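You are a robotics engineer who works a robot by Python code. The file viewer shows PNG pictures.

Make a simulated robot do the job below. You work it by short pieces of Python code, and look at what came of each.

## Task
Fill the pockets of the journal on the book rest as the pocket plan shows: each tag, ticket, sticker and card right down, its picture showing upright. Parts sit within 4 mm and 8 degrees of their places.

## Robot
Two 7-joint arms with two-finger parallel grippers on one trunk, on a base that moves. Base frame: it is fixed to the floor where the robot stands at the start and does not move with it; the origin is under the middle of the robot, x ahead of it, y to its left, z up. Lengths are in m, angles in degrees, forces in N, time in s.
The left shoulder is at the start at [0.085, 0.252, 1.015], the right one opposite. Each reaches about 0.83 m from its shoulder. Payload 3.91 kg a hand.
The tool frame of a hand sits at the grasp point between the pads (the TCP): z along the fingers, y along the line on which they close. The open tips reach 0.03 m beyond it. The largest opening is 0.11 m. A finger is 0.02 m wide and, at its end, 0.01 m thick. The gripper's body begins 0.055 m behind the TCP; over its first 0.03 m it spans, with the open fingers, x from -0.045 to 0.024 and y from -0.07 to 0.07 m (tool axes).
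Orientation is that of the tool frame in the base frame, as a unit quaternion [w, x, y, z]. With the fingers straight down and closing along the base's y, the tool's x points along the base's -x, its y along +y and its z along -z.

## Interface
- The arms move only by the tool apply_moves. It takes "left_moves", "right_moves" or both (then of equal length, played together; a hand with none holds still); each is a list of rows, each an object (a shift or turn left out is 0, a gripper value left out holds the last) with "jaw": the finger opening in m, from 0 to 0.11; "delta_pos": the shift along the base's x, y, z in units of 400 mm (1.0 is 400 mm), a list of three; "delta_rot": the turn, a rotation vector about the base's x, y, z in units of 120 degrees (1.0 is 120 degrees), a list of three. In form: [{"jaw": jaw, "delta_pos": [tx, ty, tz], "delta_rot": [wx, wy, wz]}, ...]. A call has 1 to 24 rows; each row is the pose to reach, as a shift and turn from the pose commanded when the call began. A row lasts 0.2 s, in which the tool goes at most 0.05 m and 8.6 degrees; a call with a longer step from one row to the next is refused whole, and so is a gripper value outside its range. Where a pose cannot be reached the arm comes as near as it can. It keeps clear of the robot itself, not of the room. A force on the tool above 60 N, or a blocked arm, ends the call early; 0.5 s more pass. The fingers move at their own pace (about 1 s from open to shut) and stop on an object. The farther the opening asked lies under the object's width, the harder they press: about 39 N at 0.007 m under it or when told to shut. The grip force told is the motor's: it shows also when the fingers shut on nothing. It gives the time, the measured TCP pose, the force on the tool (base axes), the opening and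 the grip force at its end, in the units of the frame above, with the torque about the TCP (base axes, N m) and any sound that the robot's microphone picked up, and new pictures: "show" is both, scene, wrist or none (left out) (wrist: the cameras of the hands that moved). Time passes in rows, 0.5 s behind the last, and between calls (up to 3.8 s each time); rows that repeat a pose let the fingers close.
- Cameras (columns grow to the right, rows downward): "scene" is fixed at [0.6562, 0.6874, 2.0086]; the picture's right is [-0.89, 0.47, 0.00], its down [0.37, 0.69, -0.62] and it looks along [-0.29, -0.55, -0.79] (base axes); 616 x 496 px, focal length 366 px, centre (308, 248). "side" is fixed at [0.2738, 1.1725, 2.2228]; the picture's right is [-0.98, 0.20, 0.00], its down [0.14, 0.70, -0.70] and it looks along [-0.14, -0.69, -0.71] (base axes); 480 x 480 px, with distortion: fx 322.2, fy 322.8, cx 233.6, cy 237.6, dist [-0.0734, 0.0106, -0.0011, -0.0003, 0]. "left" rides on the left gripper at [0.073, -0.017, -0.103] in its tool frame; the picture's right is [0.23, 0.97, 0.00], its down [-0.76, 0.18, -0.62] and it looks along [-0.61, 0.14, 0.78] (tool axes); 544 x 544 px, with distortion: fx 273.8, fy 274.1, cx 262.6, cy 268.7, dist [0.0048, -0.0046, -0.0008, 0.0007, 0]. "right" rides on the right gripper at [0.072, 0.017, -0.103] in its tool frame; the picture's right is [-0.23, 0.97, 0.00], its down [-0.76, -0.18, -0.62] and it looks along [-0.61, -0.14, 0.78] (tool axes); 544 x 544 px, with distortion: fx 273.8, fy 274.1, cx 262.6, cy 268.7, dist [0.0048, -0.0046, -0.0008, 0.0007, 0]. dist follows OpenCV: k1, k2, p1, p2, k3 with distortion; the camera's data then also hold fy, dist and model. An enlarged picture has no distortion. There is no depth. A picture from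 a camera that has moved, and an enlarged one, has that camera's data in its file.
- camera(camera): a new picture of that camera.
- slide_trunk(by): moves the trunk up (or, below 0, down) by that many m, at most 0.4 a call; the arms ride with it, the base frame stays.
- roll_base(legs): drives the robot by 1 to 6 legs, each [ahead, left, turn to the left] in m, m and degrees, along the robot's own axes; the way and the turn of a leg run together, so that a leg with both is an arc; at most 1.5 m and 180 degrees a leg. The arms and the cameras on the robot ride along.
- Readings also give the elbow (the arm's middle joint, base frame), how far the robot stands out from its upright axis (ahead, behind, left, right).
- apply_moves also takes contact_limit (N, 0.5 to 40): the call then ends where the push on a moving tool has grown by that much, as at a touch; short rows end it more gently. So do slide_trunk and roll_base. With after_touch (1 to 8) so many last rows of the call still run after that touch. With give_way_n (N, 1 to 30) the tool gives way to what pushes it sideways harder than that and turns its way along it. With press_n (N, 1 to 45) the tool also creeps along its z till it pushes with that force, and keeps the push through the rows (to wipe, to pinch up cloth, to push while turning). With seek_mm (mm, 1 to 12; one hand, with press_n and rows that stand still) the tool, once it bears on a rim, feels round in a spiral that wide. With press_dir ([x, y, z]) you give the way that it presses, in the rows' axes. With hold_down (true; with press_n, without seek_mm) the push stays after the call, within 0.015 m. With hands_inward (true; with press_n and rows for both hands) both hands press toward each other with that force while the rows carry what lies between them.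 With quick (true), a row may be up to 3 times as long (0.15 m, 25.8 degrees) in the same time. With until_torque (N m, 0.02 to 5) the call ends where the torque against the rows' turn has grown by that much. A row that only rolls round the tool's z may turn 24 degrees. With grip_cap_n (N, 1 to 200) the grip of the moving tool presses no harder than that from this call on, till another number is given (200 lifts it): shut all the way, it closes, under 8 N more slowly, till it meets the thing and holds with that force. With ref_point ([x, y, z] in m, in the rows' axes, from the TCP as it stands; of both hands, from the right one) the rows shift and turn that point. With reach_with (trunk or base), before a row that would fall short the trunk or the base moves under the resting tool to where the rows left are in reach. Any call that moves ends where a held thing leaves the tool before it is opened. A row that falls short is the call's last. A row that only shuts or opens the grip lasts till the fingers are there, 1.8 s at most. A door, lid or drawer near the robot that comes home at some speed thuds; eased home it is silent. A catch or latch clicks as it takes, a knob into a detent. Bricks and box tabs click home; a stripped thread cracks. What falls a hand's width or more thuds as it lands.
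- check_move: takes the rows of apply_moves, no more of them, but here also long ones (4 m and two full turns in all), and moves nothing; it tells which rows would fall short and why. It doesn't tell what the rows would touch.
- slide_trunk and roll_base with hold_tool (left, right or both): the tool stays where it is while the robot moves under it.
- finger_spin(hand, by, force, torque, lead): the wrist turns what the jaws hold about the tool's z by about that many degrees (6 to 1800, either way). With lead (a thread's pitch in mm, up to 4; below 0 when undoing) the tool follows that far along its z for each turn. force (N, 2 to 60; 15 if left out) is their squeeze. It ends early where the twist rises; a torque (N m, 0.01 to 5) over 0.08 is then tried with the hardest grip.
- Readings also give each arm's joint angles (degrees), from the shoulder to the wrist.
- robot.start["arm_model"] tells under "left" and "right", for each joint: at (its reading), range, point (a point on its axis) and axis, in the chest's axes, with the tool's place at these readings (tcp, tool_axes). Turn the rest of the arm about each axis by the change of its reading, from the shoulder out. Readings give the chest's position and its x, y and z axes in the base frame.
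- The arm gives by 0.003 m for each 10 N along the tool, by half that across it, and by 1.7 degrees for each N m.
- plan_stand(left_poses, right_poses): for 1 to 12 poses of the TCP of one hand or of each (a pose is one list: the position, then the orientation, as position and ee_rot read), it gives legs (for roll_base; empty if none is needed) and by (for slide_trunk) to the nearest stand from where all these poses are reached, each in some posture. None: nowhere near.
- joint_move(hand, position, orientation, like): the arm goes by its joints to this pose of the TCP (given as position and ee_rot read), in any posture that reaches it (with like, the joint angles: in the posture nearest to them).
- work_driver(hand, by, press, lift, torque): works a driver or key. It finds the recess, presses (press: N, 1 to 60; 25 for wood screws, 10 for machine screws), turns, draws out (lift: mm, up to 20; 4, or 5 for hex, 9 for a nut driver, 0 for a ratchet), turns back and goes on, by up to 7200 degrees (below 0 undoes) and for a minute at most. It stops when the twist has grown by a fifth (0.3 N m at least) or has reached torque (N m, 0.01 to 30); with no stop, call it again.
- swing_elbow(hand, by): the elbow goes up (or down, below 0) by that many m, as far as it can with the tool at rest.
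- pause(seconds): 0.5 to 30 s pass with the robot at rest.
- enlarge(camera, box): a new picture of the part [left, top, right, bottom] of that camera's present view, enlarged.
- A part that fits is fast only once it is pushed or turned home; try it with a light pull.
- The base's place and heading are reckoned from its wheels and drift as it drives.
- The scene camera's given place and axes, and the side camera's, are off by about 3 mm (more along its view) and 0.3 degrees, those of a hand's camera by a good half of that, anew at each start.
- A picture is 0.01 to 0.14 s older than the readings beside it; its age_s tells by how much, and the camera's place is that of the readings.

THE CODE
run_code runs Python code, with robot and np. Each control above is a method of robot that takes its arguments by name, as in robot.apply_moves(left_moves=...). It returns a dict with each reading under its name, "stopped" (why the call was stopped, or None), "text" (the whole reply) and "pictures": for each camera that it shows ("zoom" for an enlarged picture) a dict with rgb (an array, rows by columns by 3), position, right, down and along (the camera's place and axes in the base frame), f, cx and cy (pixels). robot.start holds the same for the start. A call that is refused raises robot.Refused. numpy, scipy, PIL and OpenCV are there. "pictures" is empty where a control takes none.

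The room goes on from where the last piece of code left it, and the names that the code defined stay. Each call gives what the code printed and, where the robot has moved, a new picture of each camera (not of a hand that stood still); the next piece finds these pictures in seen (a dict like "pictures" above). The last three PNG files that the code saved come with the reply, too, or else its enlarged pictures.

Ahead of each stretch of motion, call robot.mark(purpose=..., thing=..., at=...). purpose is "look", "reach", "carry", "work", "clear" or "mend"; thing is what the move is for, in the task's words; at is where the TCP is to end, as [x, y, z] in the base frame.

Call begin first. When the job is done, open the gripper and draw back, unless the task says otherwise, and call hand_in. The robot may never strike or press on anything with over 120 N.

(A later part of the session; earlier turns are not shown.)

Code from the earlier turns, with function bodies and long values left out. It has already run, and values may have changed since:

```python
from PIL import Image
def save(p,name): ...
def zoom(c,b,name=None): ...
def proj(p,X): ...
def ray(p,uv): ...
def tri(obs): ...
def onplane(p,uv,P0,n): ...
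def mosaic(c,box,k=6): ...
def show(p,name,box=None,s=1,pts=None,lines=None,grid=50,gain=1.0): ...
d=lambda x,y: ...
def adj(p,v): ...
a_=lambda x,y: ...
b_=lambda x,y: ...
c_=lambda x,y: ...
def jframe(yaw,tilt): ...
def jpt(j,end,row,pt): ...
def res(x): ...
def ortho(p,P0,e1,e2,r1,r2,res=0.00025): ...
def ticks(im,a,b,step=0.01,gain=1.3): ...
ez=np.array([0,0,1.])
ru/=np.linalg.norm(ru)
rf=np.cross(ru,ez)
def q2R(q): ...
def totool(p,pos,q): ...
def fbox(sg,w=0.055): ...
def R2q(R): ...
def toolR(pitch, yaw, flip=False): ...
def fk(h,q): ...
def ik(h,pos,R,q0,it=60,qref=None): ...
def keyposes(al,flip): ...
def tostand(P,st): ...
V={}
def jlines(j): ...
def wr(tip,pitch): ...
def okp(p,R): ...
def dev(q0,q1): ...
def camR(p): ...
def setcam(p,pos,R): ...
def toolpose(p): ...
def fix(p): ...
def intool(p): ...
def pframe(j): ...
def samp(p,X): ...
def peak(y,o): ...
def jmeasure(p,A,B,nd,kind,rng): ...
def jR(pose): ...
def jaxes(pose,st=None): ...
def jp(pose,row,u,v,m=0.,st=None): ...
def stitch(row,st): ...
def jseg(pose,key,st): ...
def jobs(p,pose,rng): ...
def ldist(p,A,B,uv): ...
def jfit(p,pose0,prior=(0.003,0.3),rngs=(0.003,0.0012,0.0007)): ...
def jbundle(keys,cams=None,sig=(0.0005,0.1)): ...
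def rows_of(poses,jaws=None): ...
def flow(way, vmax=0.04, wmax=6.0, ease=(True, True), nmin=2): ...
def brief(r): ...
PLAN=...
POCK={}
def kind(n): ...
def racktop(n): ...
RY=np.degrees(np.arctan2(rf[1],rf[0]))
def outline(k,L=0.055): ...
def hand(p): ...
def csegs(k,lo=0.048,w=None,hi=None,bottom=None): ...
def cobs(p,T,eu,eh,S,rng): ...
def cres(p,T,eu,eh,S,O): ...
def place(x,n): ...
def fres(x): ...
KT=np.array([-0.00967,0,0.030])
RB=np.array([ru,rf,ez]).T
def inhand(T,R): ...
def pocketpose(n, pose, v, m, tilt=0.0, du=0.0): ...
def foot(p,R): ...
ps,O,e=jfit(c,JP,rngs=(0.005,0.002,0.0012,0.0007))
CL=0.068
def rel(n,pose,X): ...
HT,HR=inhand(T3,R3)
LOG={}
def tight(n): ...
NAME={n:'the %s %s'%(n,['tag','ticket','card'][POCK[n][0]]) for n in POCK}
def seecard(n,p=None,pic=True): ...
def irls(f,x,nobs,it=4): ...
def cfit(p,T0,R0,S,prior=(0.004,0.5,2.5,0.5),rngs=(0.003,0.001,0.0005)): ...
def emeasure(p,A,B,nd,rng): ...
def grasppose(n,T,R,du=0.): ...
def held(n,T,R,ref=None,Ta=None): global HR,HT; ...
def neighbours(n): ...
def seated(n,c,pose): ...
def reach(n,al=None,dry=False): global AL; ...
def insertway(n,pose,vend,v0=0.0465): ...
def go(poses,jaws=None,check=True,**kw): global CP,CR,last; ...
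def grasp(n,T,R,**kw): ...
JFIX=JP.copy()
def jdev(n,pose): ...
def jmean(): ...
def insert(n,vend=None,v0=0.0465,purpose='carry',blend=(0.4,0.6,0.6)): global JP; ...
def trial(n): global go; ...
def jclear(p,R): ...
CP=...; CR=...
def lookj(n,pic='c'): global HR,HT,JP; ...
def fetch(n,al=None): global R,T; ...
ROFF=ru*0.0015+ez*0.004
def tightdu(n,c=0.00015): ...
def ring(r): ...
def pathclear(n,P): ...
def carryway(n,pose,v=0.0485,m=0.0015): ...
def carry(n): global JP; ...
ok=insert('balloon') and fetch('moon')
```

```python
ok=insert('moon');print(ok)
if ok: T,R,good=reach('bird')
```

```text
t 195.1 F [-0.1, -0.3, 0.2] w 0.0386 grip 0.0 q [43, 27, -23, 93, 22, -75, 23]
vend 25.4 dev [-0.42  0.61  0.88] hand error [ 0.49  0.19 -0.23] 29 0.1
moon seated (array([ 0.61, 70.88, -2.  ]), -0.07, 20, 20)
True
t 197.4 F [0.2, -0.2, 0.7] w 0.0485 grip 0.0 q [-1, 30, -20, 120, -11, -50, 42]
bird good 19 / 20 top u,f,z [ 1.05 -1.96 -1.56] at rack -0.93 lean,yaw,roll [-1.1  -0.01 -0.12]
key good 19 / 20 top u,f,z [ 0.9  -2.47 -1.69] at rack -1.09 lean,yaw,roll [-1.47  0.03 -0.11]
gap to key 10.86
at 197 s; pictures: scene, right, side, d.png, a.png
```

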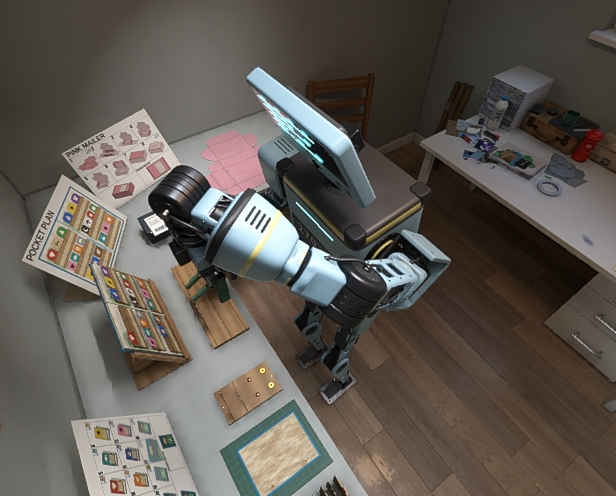

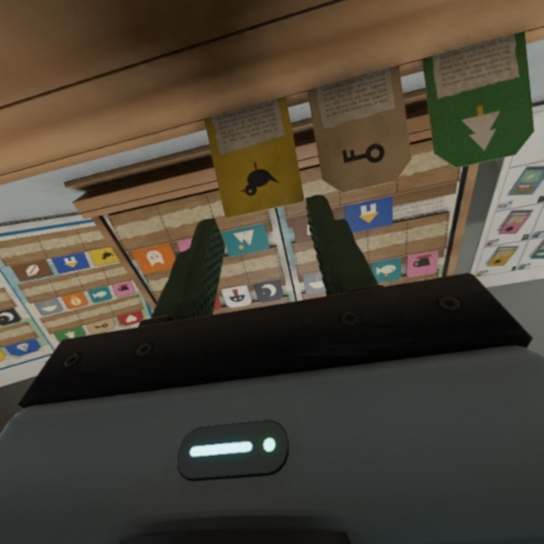

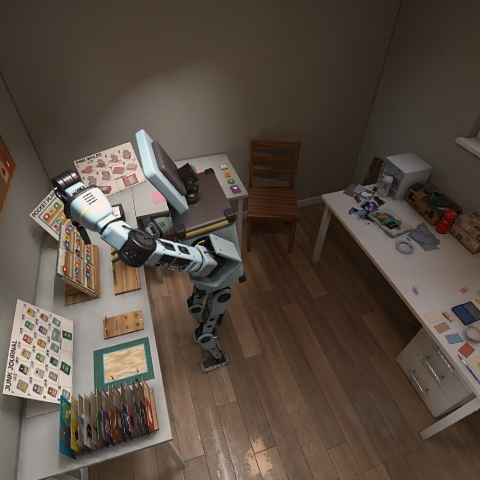

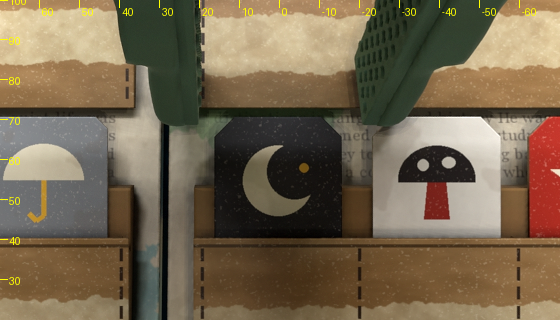

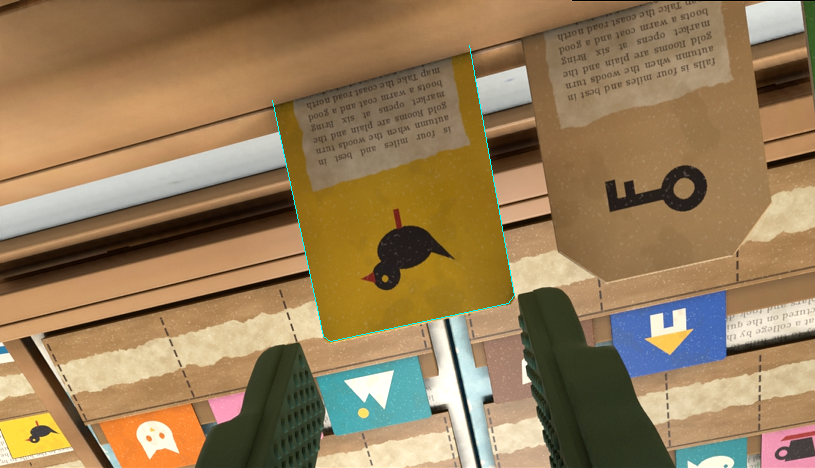

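```python
PD=0.0039
ok=grasp('bird',T-ru*0.00015,R);print(ok)
if ok: ok=carry('bird');print(ok)
```

```text
t 199.7 F [-0.3, 1.4, -0.2] w 0.0445 grip 8.2 q [-2, 28, -20, 117, -13, -46, 42]
held 15 / 20 [-0.   -0.05 -0.  ] [-0.07 -0.    0.03] tip in card [ 0.01 -4.51  4.54] y -0.0
True
path clear 9.2
t 202.3 F [0.5, -0.2, 0.1] w 0.0445 grip 8.0 q [40, 8, -31, 92, 2, -82, 32]
journal [ 6.34 61.75  0.14] 30 0.11 | card 19 / 24 [ 0.08  1.21 -0.22] [-0.96 -0.05 -0.07]
top [ -0.58 118.21   4.16] foot [-0.71 50.31  0.52] tip in card [-0.06 -5.8   4.67]
dev [ 0.75 -0.4   0.5 ] mean [0.07 0.13 0.38]
True
at 202 s; pictures: scene, right, side, b.png, c.png
```

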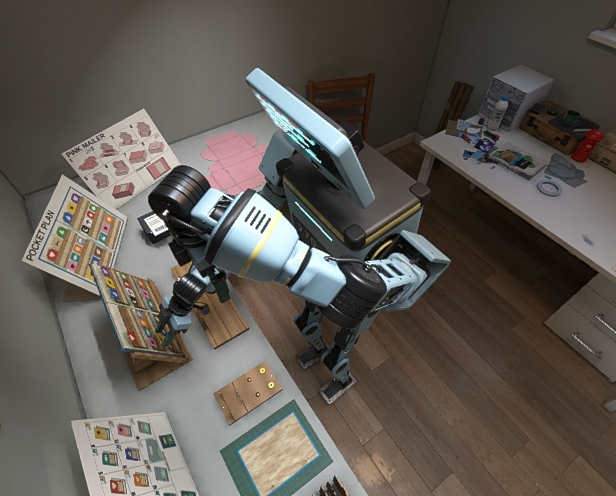

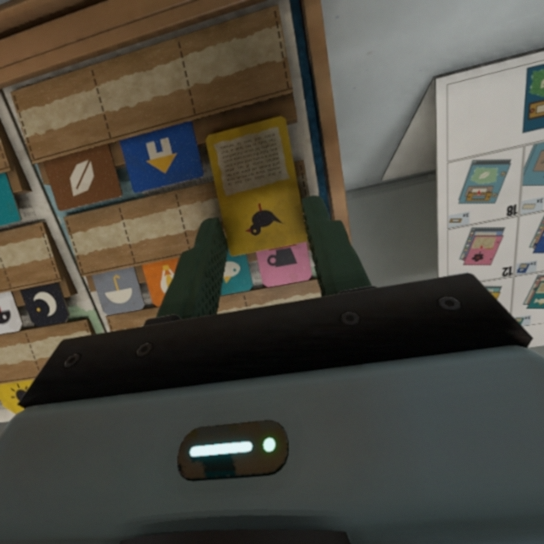

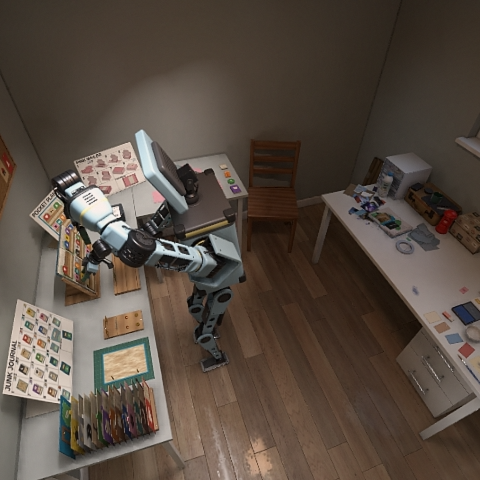

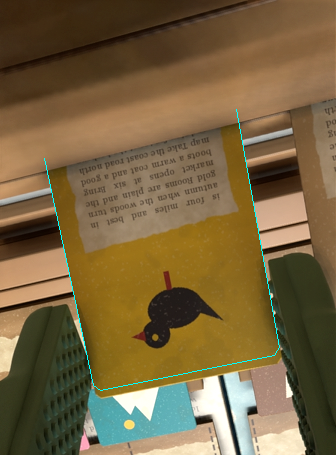

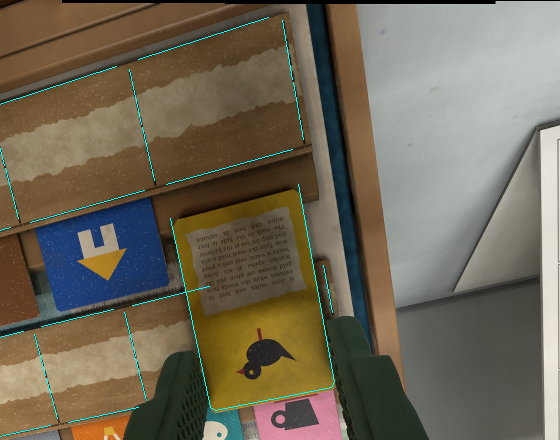

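```python
ok=lookj('bird',pic=None);print(ok)
c=hand(V['j']);T3=CP+CR@HT;R3=CR@HR
S_=csegs(kind('bird'),hi=0.026,lo=0.064,bottom=CL);O_=cobs(c,T3,R3[:,0],R3[:,1],S_,0.0015);print([i for i,_ in O_],cres(c,T3,R3[:,0],R3[:,1],S_,O_).round(1))
im,a,b=ortho(c,T3,R3[:,0],R3[:,1],(0.035,-0.035),(0.005,-0.085),res=0.00015);Image.fromarray(ticks(im,a,b,step=0.005,gain=1.5)).save('b.png')
```

```text
journal [ 6.34 61.74  0.15] 30 0.11 | card 22 / 24 [-0.02  0.71 -0.11] [-0.05  0.04  0.03]
top [ -0.6 118.9   4.3] foot [-0.7 51.   0.6] tip in card [-0.05 -6.51  4.78]
True
[1, 2, 3, 4, 5, 6, 7, 8, 9, 10, 11, 12, 13, 14, 15, 16, 17, 18, 19, 20, 21, 22, 23] [-0.1 -0.1 -0.1  0.2  0.2  0.1 -0.   0.   0.1  0.1  0.  -0.3 -0.3  0.1  0.  -0.   1.8 -0.1 -0.2  0.   0.   0.1 -0. ]
at 202 s; pictures: b.png
```

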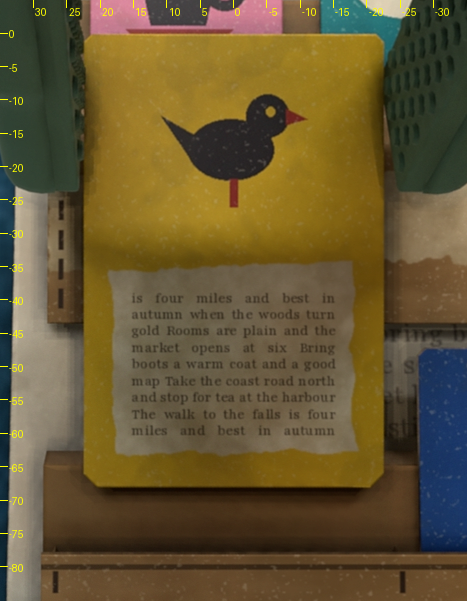

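```python
ok=insert('bird');print(ok)
if ok: T,R,good=reach('tree')
```

```text
t 204.6 F [0.4, 1.0, -0.2] w 0.0508 grip 0.1 q [39, 7, -32, 90, 1, -79, 33]
vend 22.3 dev [0.33 0.85 0.31] hand error [ 0.01 -1.04  0.16] 18 0.17
bird seated (array([-0.56, 71.03, -2.  ]), 0.1, 16, 20)
True
t 206.8 F [0.4, -0.1, 0.1] w 0.0497 grip 0.0 q [9, 21, -38, 117, -26, -61, 51]
tree good 20 / 20 top u,f,z [ 0.15 -1.94  0.06] at rack -0.98 lean,yaw,roll [-1.02 -0.    0.03]
key good 18 / 20 top u,f,z [ 1.02  0.36 -0.03] at rack -1.55 lean,yaw,roll [ 2.04 -0.   -0.1 ]
gap to key 10.14
at 207 s; pictures: scene, right, side, d.png, a.png
```

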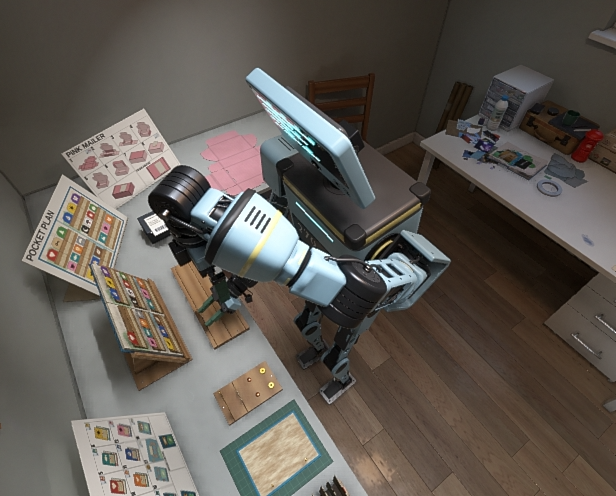

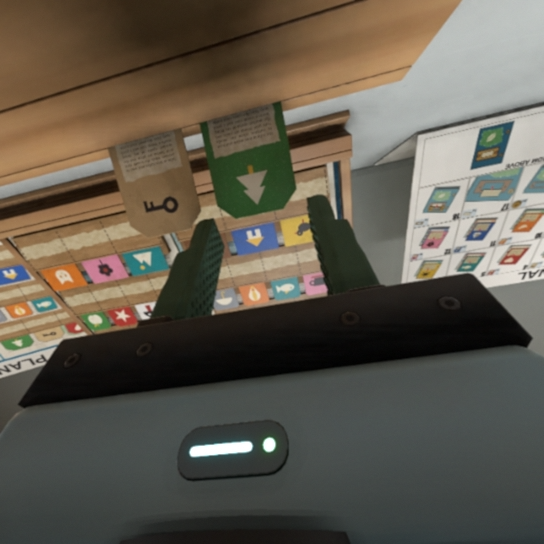

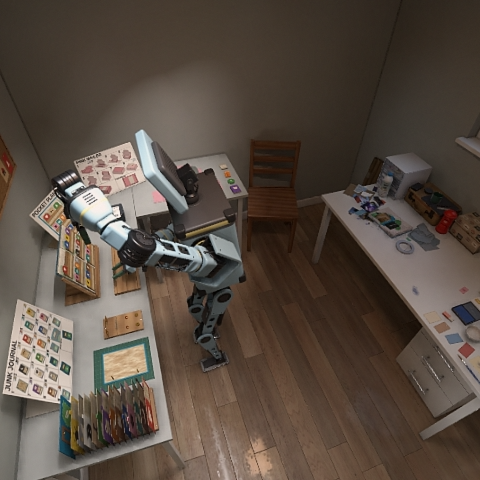

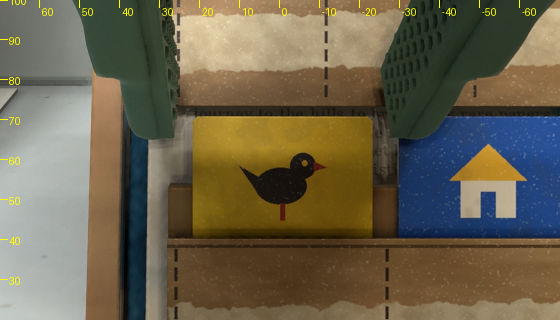

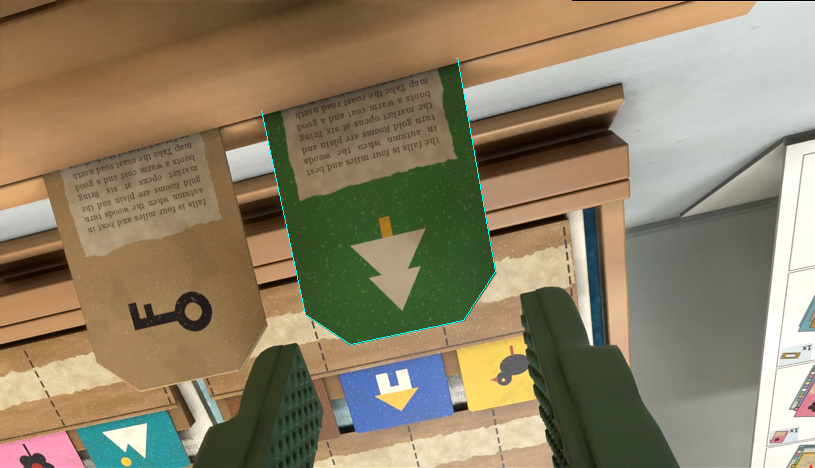

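```python
last=robot.pause(seconds=0.6);print(last['right_width'])
T,R,good=seecard('tree',pic=False)
def held(n,T,R,ref=None,Ta=None):
    global HT,HR
    p=mosaic('right',[190,90,330,280],k=4);V['held']=p;c=hand(p)
    T2,R2,good,tot,x=cfit(c,T,R,csegs(kind(n),hi=0.026 if POCK[n][0] else 0.033,lo=0.05),prior=(0.0012,0.5,0.7,0.3),rngs=(0.0028,0.0015,0.0007,0.0004))
    HT,HR=inhand(T2,R2);print('held',good,'/',tot,((T2-T)@RB*1000).round(2),np.degrees(x[3:]).round(2),'tip in card',((KT-HT)@HR*1000).round(2),'y',round(HT[1]*1000,2))
    ol=outline(kind(n));show(c,'b',lines=[T2+ol[:,:1]*R2[:,0]+ol[:,1:]*R2[:,1]],s=0.6,gain=1.6,grid=0)
    return good>=12 and abs(last['right_width']-kind(n)['w'])<0.001
PD=0.0040
ok=grasp('tree',T-ru*0.0001,R);print(ok)
if ok: ok=carry('tree');print(ok)
```

```text
0.0495
tree good 20 / 20 top u,f,z [ 0.14 -2.11 -0.07] at rack -1.08 lean,yaw,roll [-1.1  -0.01  0.01]
t 212.2 F [-0.4, -0.2, 0.0] w 0.0 grip 13.3 q [7, 20, -38, 113, -29, -57, 53]
held 3 / 20 [ 1.99  1.22 -0.  ] [ 0.11  0.02 -0.65] tip in card [ -1.87 -11.49   3.41] y 1.99
False
at 212 s; pictures: scene, right, side, b.png
```

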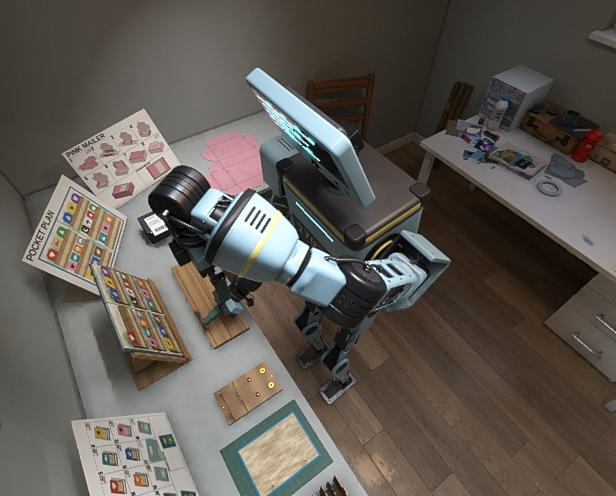

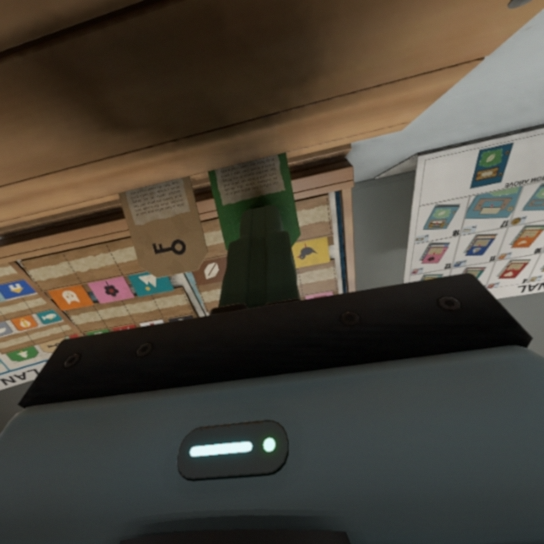

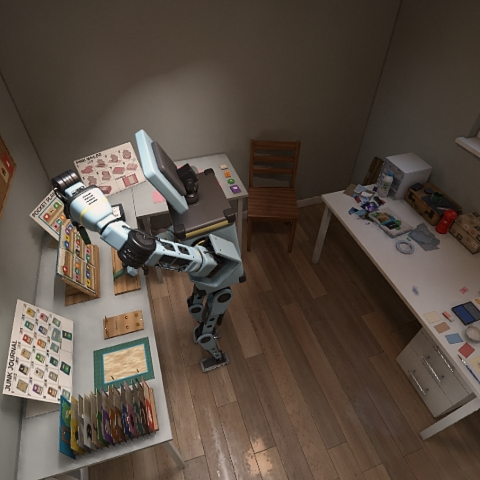

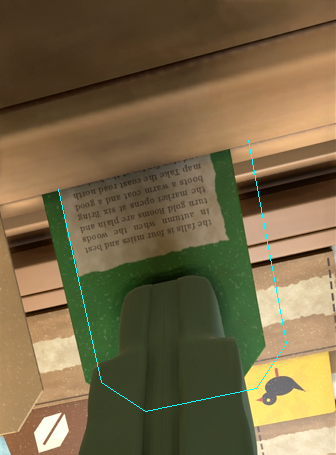

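```python
K0=CP+CR@KT;K1=racktop('tree')+ROFF+ez*0.014+rf*0.004+ru*0.0011
P=flow([(K0-rf*0.008+ez*0.006,CR),(K0-rf*0.007+ez*0.028,CR),(K1,CR)],vmax=0.009)
robot.mark(purpose='mend',thing=NAME['tree'],at=[float(v) for v in P[-1][0]])
print(len(P));r=go(P,[None,None]+[0.048]*(len(P)-2),grip_cap_n=200)
p=mosaic('right',[90,75,430,270],k=4);T,R,good=seecard('tree',p);Tn,Rn,gn=seecard('key',p,pic=False);print('gap',abs((T-Tn)@ru)*1000-45)
```

```text
8
t 214.1 F [0.7, -0.4, -0.5] w 0.0479 grip 0.0 q [9, 21, -38, 116, -26, -61, 51]
tree good 19 / 20 top u,f,z [ 0.31  1.64 -0.34] at rack -0.48 lean,yaw,roll [ 2.27  0.01 -0.03]
key good 17 / 20 top u,f,z [ 0.88  0.41 -0.38] at rack -1.58 lean,yaw,roll [ 2.13 -0.   -0.16]
gap 10.434067203623059
at 214 s; pictures: scene, right, side, a.png
```

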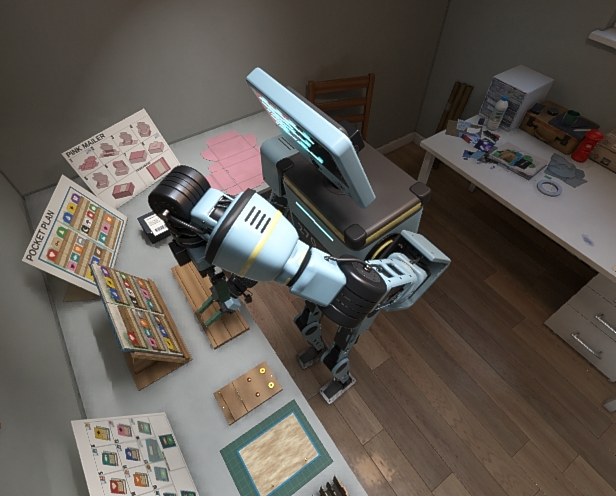

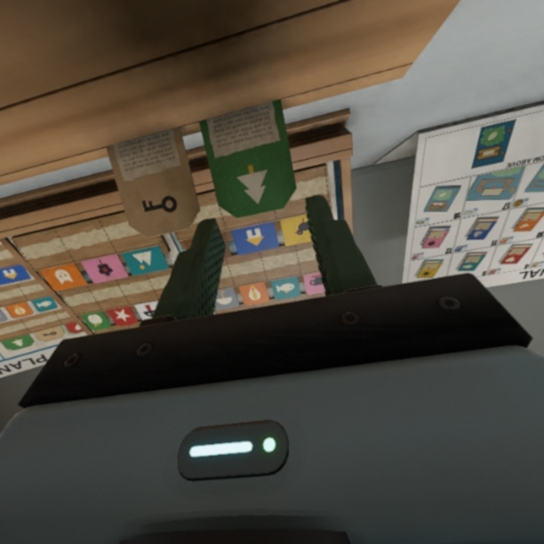

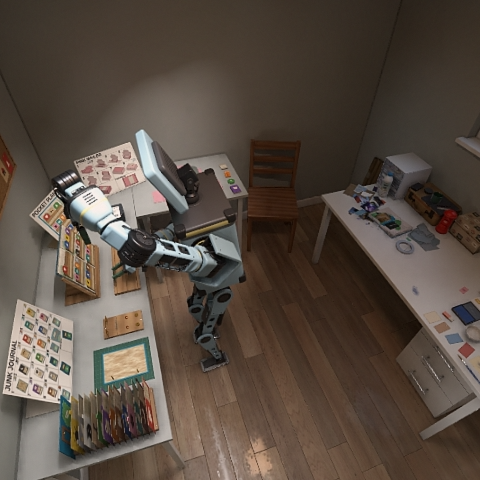

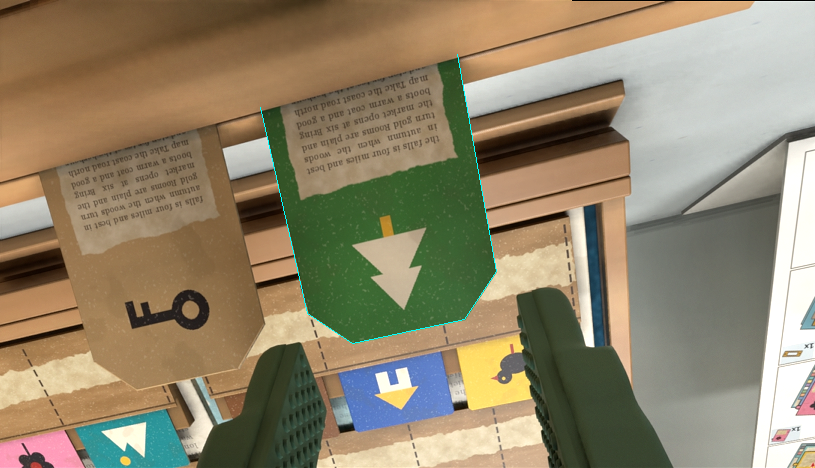

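```python
PD=0.0038
K,Rh=grasppose('tree',T,R,tightdu('tree',0.0006));K0=CP+CR@KT;print(((K-K0)@RB*1000).round(2))
P=flow([(np.r_[K[:2],K0[2]-0.0045],Rh),(K,Rh)],vmax=0.007)
robot.mark(purpose='mend',thing=NAME['tree'],at=[float(v) for v in P[-1][0]])
r=go(P,contact_limit=2.5)
p=mosaic('right',[100,120,340,280],k=4);c=hand(p)
T2,R2,good,tot,x=cfit(c,T,R,csegs(kind('tree'),hi=0.033,lo=0.05),prior=(0.002,0.7,1.0,0.3),rngs=(0.0028,0.0015,0.0007,0.0004))
tip=(CP+CR@KT-T2)@R2;print(good,tot,((T2-T)@RB*1000).round(2),np.degrees(x[3:]).round(2),'tip in card',(tip*1000).round(2))
show(c,'a',s=0.8,gain=2,grid=0)
if r['stopped'] is None and good>=14 and tip[2]>0.003 and tip[1]<-0.0095:
    go([(CP,CR)],[0.0],grip_cap_n=5);ok=held('tree',T2+R2[:,0]*tip[0],R2);print(ok)
    if ok: ok=carry('tree');print(ok)
```

```text
[  0.05   0.78 -26.01]
t 215.9 F [-1.3, 0.6, -0.4] w 0.0479 grip 0.1 q [8, 20, -38, 112, -29, -57, 53]
20 20 [ 0.14 -1.18  0.15] [-0.72 -0.05  0.08] tip in card [  0.7  -11.67   5.44]
t 216.4 F [0.3, -0.4, 0.6] w 0.0445 grip 3.2 q [8, 20, -38, 112, -29, -57, 53]
held 20 / 20 [-0.04 -0.24 -0.05] [-0.32 -0.04  0.09] tip in card [  0.02 -11.64   5.62] y -0.04
True
path clear 10.9
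t 219.5 F [-0.2, -0.6, -0.3] w 0.0445 grip 3.7 q [55, 15, -23, 86, 15, -85, 21]
journal [ 5.88 62.02  0.38] 16 0.05 | card 24 / 24 [ 0.01  0.01 -0.31] [-1.06 -0.19  0.01]
top [  0.95 115.72   2.89] foot [ 0.71 47.81 -0.53] tip in card [  0.03 -11.77   5.72]
dev [-0.58  0.9   1.45] mean [0.05 0.18 0.41]
True
at 219 s; pictures: scene, right, side, a.png, b.png, c.png
```

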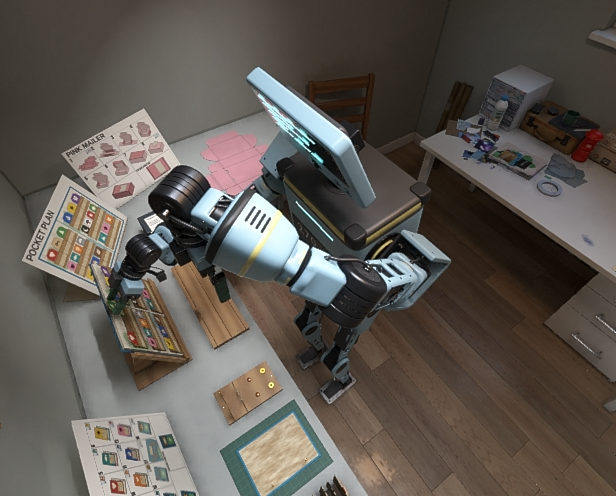

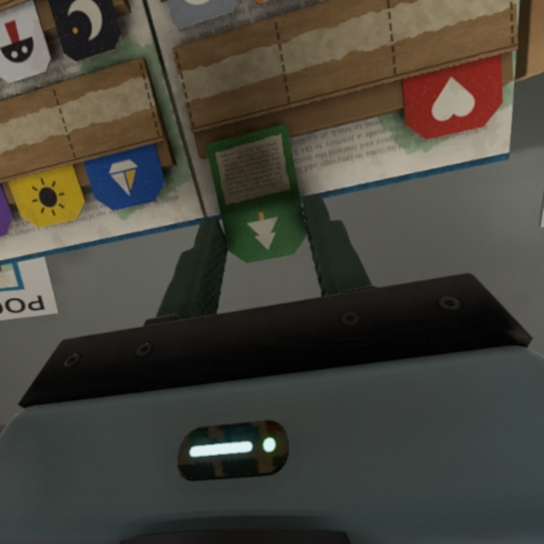

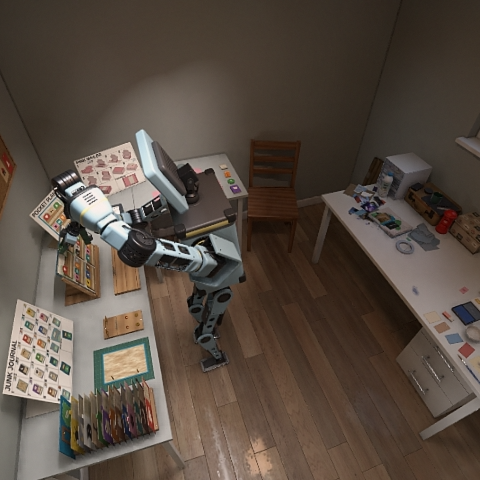

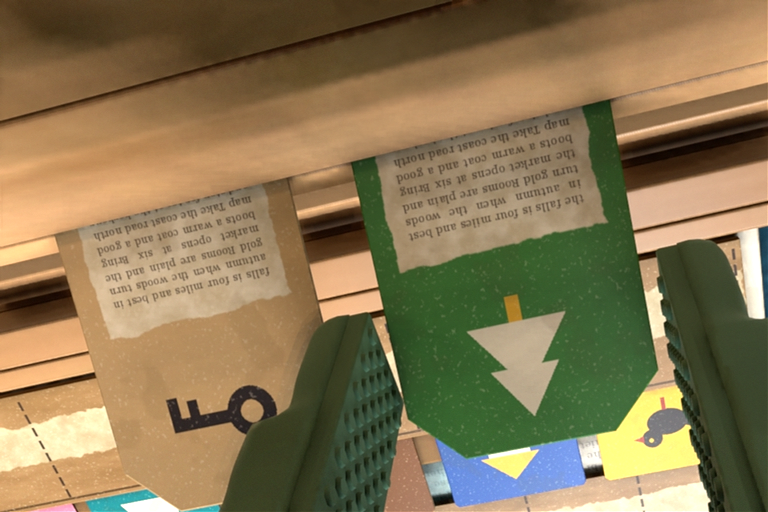

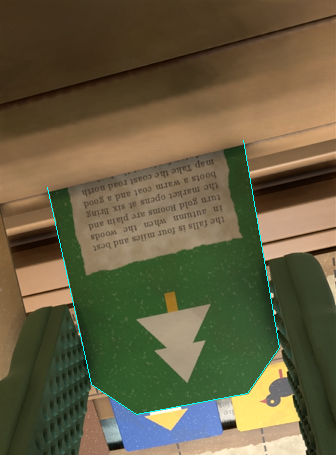

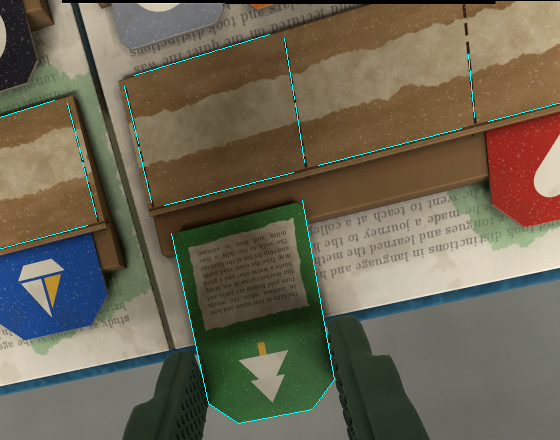

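```python
ok=insert('tree');print(ok)
if ok: T,R,good=reach('key')
```

```text
t 221.9 F [0.5, -0.1, -0.1] w 0.0506 grip 0.0 q [52, 15, -23, 86, 15, -84, 21]
vend 16.0 dev [0.38 0.63 0.98] hand error [-0.58 -0.01  0.05] 16 0.07
tree seated (array([-0.38, 70.78, -2.  ]), -0.09, 20, 20)
True
t 224.4 F [0.3, -0.2, 0.2] w 0.0506 grip 0.0 q [2, 23, -26, 119, -19, -55, 43]
key good 18 / 20 top u,f,z [0.21 2.31 0.26] at rack 0.52 lean,yaw,roll [ 1.91  0.01 -0.07]
at 224 s; pictures: scene, right, side, d.png, a.png
```

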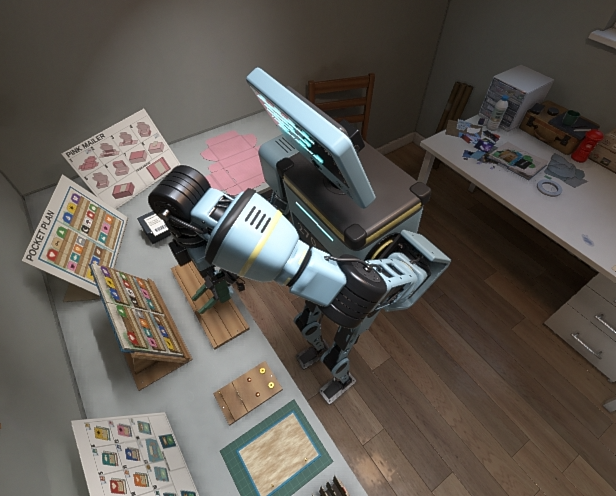

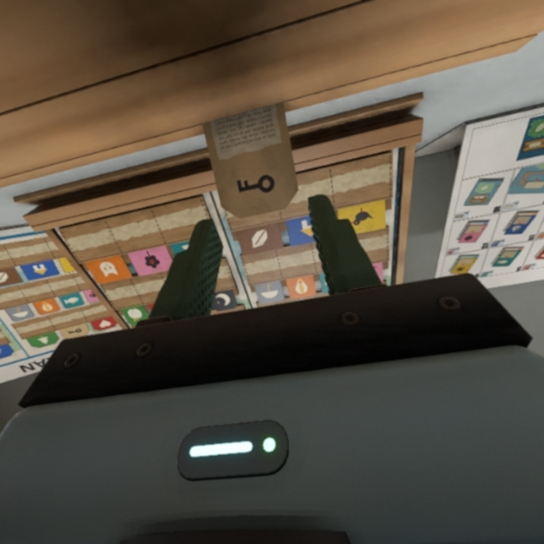

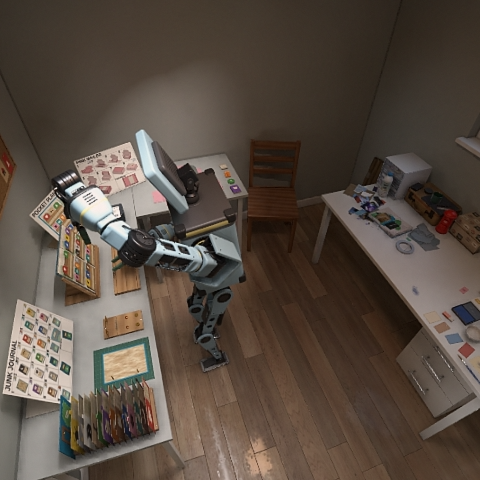

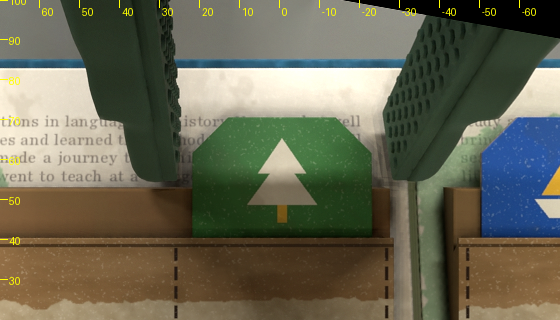

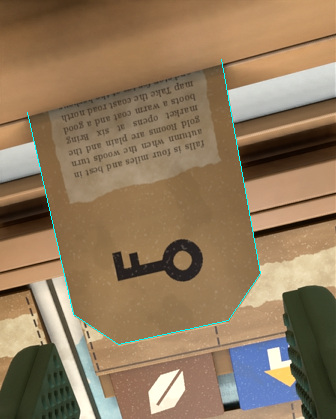

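```python
PD=0.0039
ok=grasp('key',T,R);print(ok)
if ok: ok=carry('key');print(ok)
```

```text
t 226.9 F [0.9, -1.2, -0.5] w 0.0445 grip 5.1 q [2, 22, -26, 115, -21, -50, 45]
held 19 / 20 [0.02 0.18 0.1 ] [ 0.23 -0.    0.09] tip in card [ -0.03 -11.59   4.37] y 0.02
True
path clear 1000
t 230.0 F [-0.4, -0.2, 1.9] w 0.0445 grip 5.0 q [55, 9, -24, 86, 9, -86, 23]
journal [ 6.36 62.08 -0.19] 15 0.08 | card 23 / 24 [-0.04  0.22  0.08] [ 0.89 -0.04  0.08]
top [  0.   116.41   3.33] foot [ 0.13 48.42  2.29] tip in card [  0.   -11.74   4.48]
dev [-0.03  0.48  0.59] mean [0.06 0.2  0.44]
True
at 230 s; pictures: scene, right, side, b.png, c.png
```

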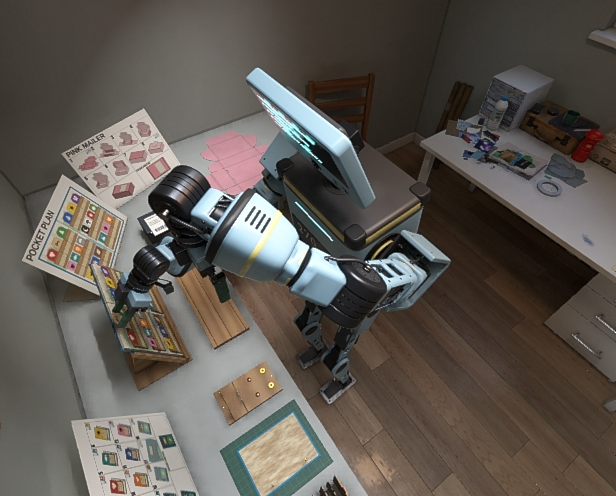

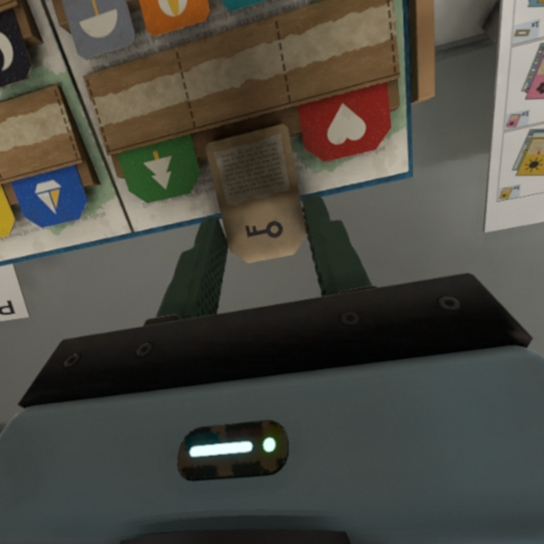

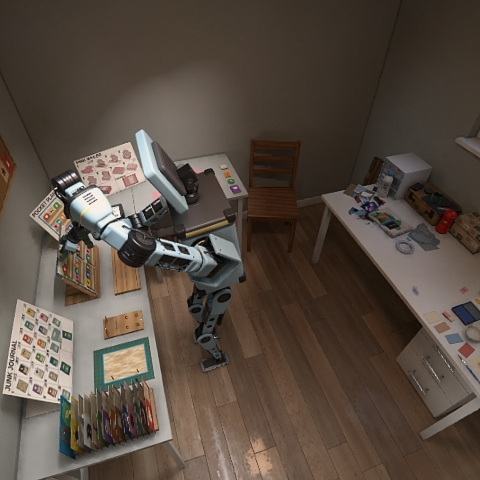

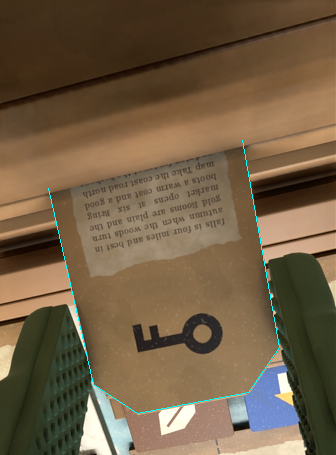

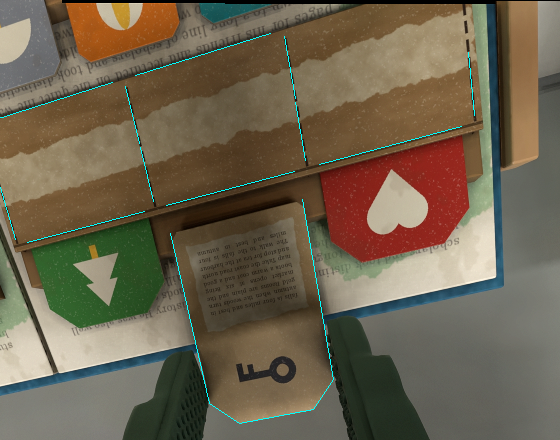

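```python
ok=insert('key');print(ok)
if ok:
    U,Sp,Np,S=jaxes(JFIX);R1=toolR(48,RY);K1=np.array([0.685,-0.125,1.04])+R1@KT
    P=flow([(CP+CR@KT+Np*0.03+Sp*0.004,CR),(K1,R1)],vmax=0.04)
    robot.mark(purpose='clear',thing=NAME['key'],at=[float(v) for v in P[-1][0]])
    go(P,[None,None]+[0.11]*(len(P)-2),grip_cap_n=200)
    p=mosaic('right',[20,0,520,310],k=4);c=hand(p)
    ps,O,e=jfit(c,jmean(),rngs=(0.004,0.002,0.0012,0.0007));print(len(O),e,(ps[:3]-JFIX[:3])*1000,np.degrees(ps[3:]))
    for L in PLAN:
        for n in L: print(n,seated(n,c,ps),'| at release',LOG[n][0][:2],LOG[n][1])
    U,Sp,Np,S=jaxes(ps);N_=jR(ps)[:,2]
    im,a,b=ortho(c,ps[:3]+N_*0.004,U,S,(0.2,-0.2),(0.245,-0.02),res=0.00033);Image.fromarray(np.clip(im*1.4,0,255).astype(np.uint8)).save('e.png')
    zoom('scene',[20,165,260,400],'f')
```

```text
t 232.5 F [0.1, -0.1, -0.7] w 0.0514 grip 0.0 q [52, 9, -24, 87, 8, -83, 24]
vend 24.0 dev [0.55 0.2  0.55] hand error [-0.52  0.17 -0.02] 15 0.08
key seated (array([ 0.5 , 70.98, -2.  ]), -0.11, 14, 20)
True
t 234.8 F [0.6, 0.5, -0.5] w 0.1097 grip 0.0 q [17, 29, -9, 136, 16, -92, 27]
85 0.047137896820406186 [-0.0259 -0.9685  0.1225] [ 5.9149 62.1559  0.2399]
heart (array([ 0.79, 71.08, -2.  ]), 1.07, 3, 20) | at release [ 0.23 70.8 ] -0.01
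key (array([ 0.28, 70.47, -2.  ]), -0.3, 12, 20) | at release [ 0.5  70.98] -0.11
tree (array([-0.56, 70.6 , -2.  ]), -0.13, 15, 20) | at release [-0.38 70.78] -0.09
boat (array([-0.97, 70.67, -2.  ]), -0.03, 19, 20) | at release [-0.94 70.8 ] 0.01
sun (array([-0.9 , 70.52, -2.  ]), 0.08, 7, 20) | at release [-1.01 70.76] 0.01
butterfly (array([ 0.44, 70.67, -2.  ]), -0.35, 8, 20) | at release [ 0.11 70.73] 0.04
mug (array([-1.29, 70.99, -2.  ]), 0.07, 16, 20) | at release [-1.18 71.03] 0.02
fish (array([-0.64, 70.9 , -2.  ]), 0.09, 13, 20) | at release [-0.46 70.9 ] -0.02
balloon (array([-0.42, 71.01, -2.  ]), 0.1, 10, 20) | at release [-0.25 70.92] -0.1
umbrella (array([ 0.35, 70.99, -2.  ]), -0.04, 13, 20) | at release [ 0.39 70.91] 0.06
moon (array([ 0.59, 70.9 , -2.  ]), 0.04, 18, 20) | at release [ 0.61 70.88] -0.07
mushroom (array([-0.2 , 70.97, -2.  ]), 0.12, 16, 20) | at release [-0.19 70.93] -0.01
star (array([-0.03, 70.93, -2.  ]), -0.59, 13, 20) | at release [-0.41 70.95] -0.03
apple (array([ 0.31, 71.06, -2.  ]), -0.94, 15, 20) | at release [-0.08 70.96] -0.09
bird (array([-0.76, 71.04, -2.  ]), 0.14, 5, 20) | at release [-0.56 71.03] 0.1
house (array([-0.17, 70.78, -2.  ]), 0.02, 19, 20) | at release [ 0.01 70.91] 0.03
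leaf (array([-0.32, 70.74, -2.  ]), -0.01, 20, 20) | at release [-0.21 71.01] -0.11
mountain (array([-0.96, 70.74, -2.  ]), -0.07, 17, 20) | at release [-1.05 71.01] 0.06
flower (array([ 0.94, 71.14, -2.  ]), -0.07, 15, 20) | at release [ 0.87 70.98] -0.01
Traceback (most recent call last):
  File "code90", line 11, in <module>
    for n in L: print(n,seated(n,c,ps),'| at release',LOG[n][0][:2],LOG[n][1])
                                                      ~~~^^^
KeyError: 'cat'
at 235 s; pictures: scene, right, side, d.png
```

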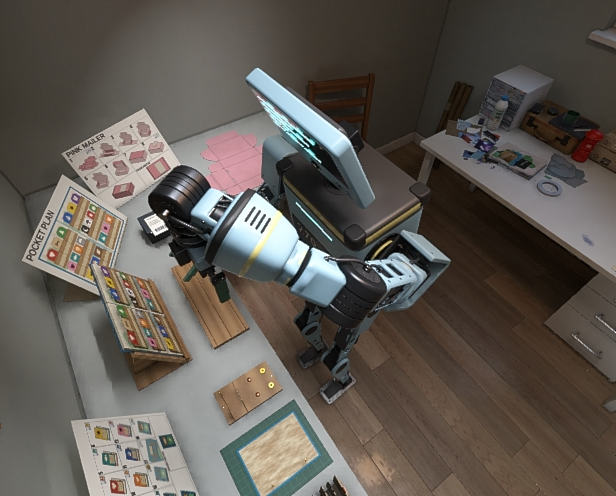

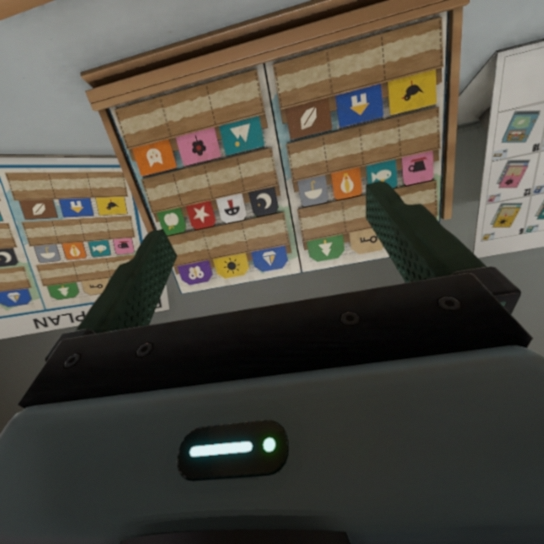

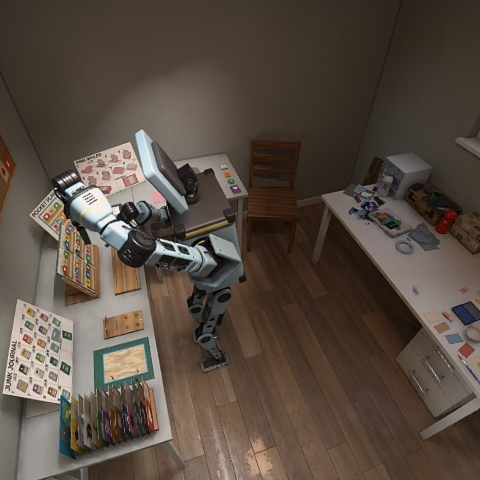

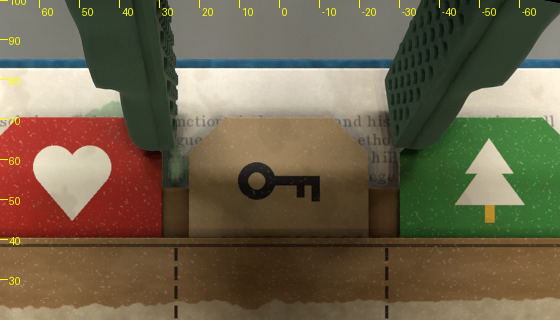

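```python
print('cat',seated('cat',c,ps))
U,Sp,Np,S=jaxes(ps);N_=jR(ps)[:,2]
im,a,b=ortho(c,ps[:3]+N_*0.004,U,S,(0.2,-0.2),(0.245,-0.02),res=0.0004);Image.fromarray(np.clip(im*1.4,0,255).astype(np.uint8)).save('e.png')
M2=mosaic('scene',[15,160,265,400],k=4);show(M2,'f',gain=1.3,grid=0)
```

```text
cat (array([ 0.14, 70.75, -2.  ]), -0.07, 7, 20)
at 235 s; pictures: e.png, f.png
```

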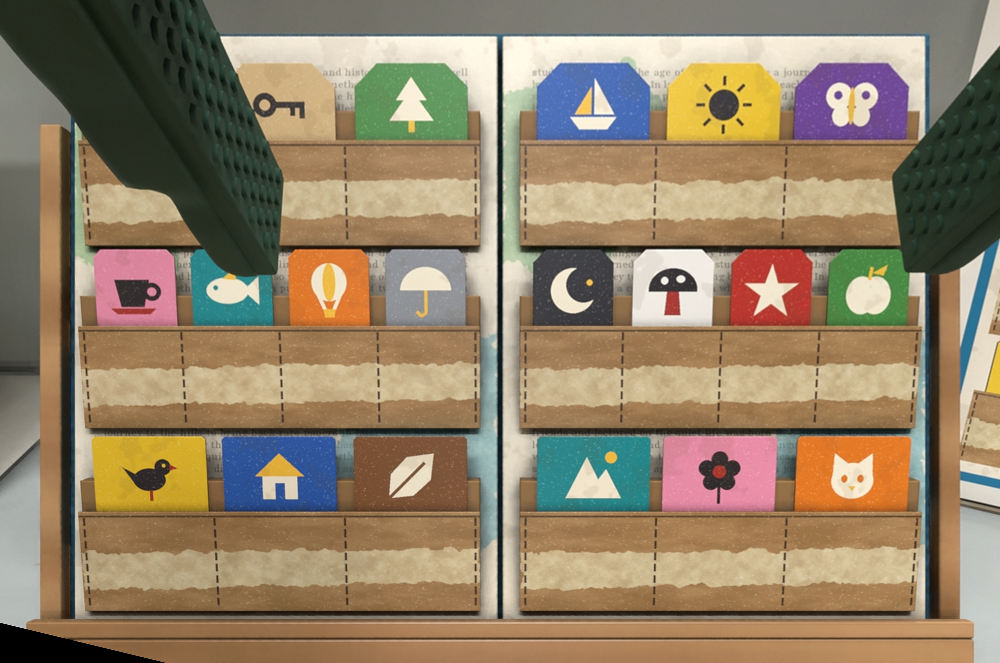

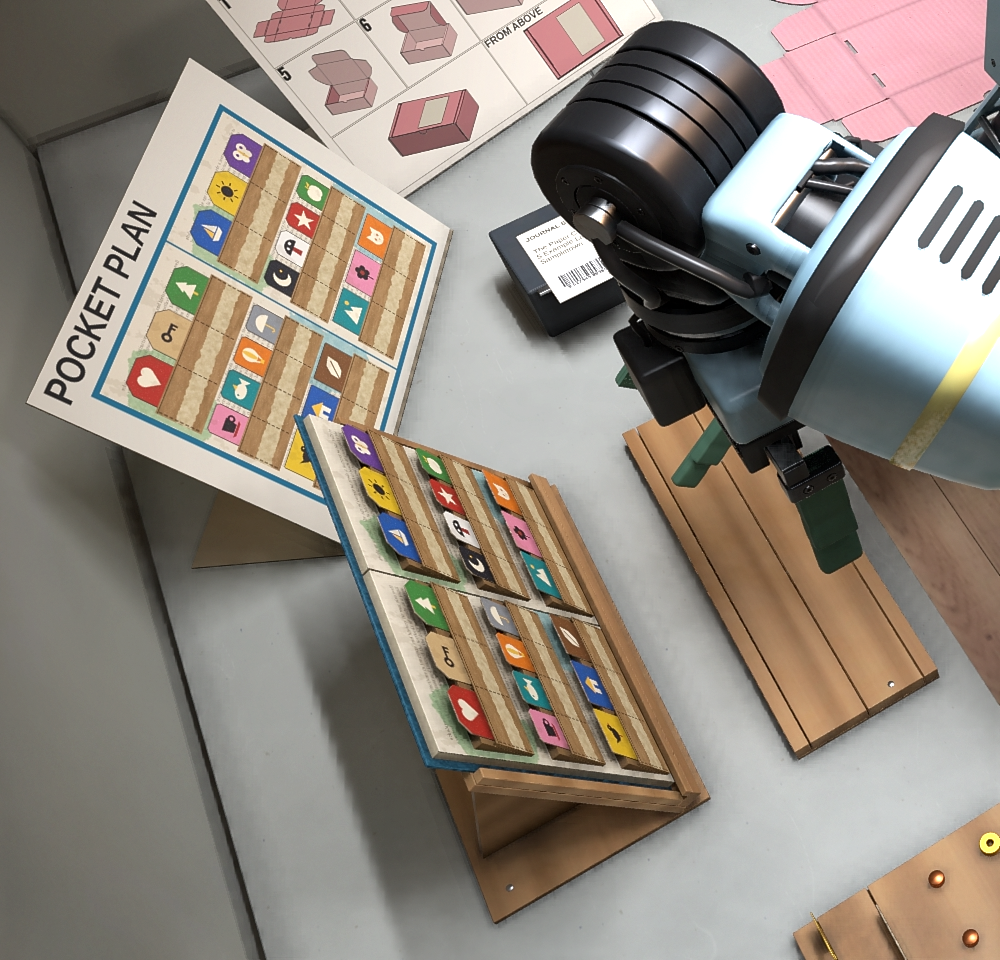

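Request:
hand_in()

```text
Handed in.
```

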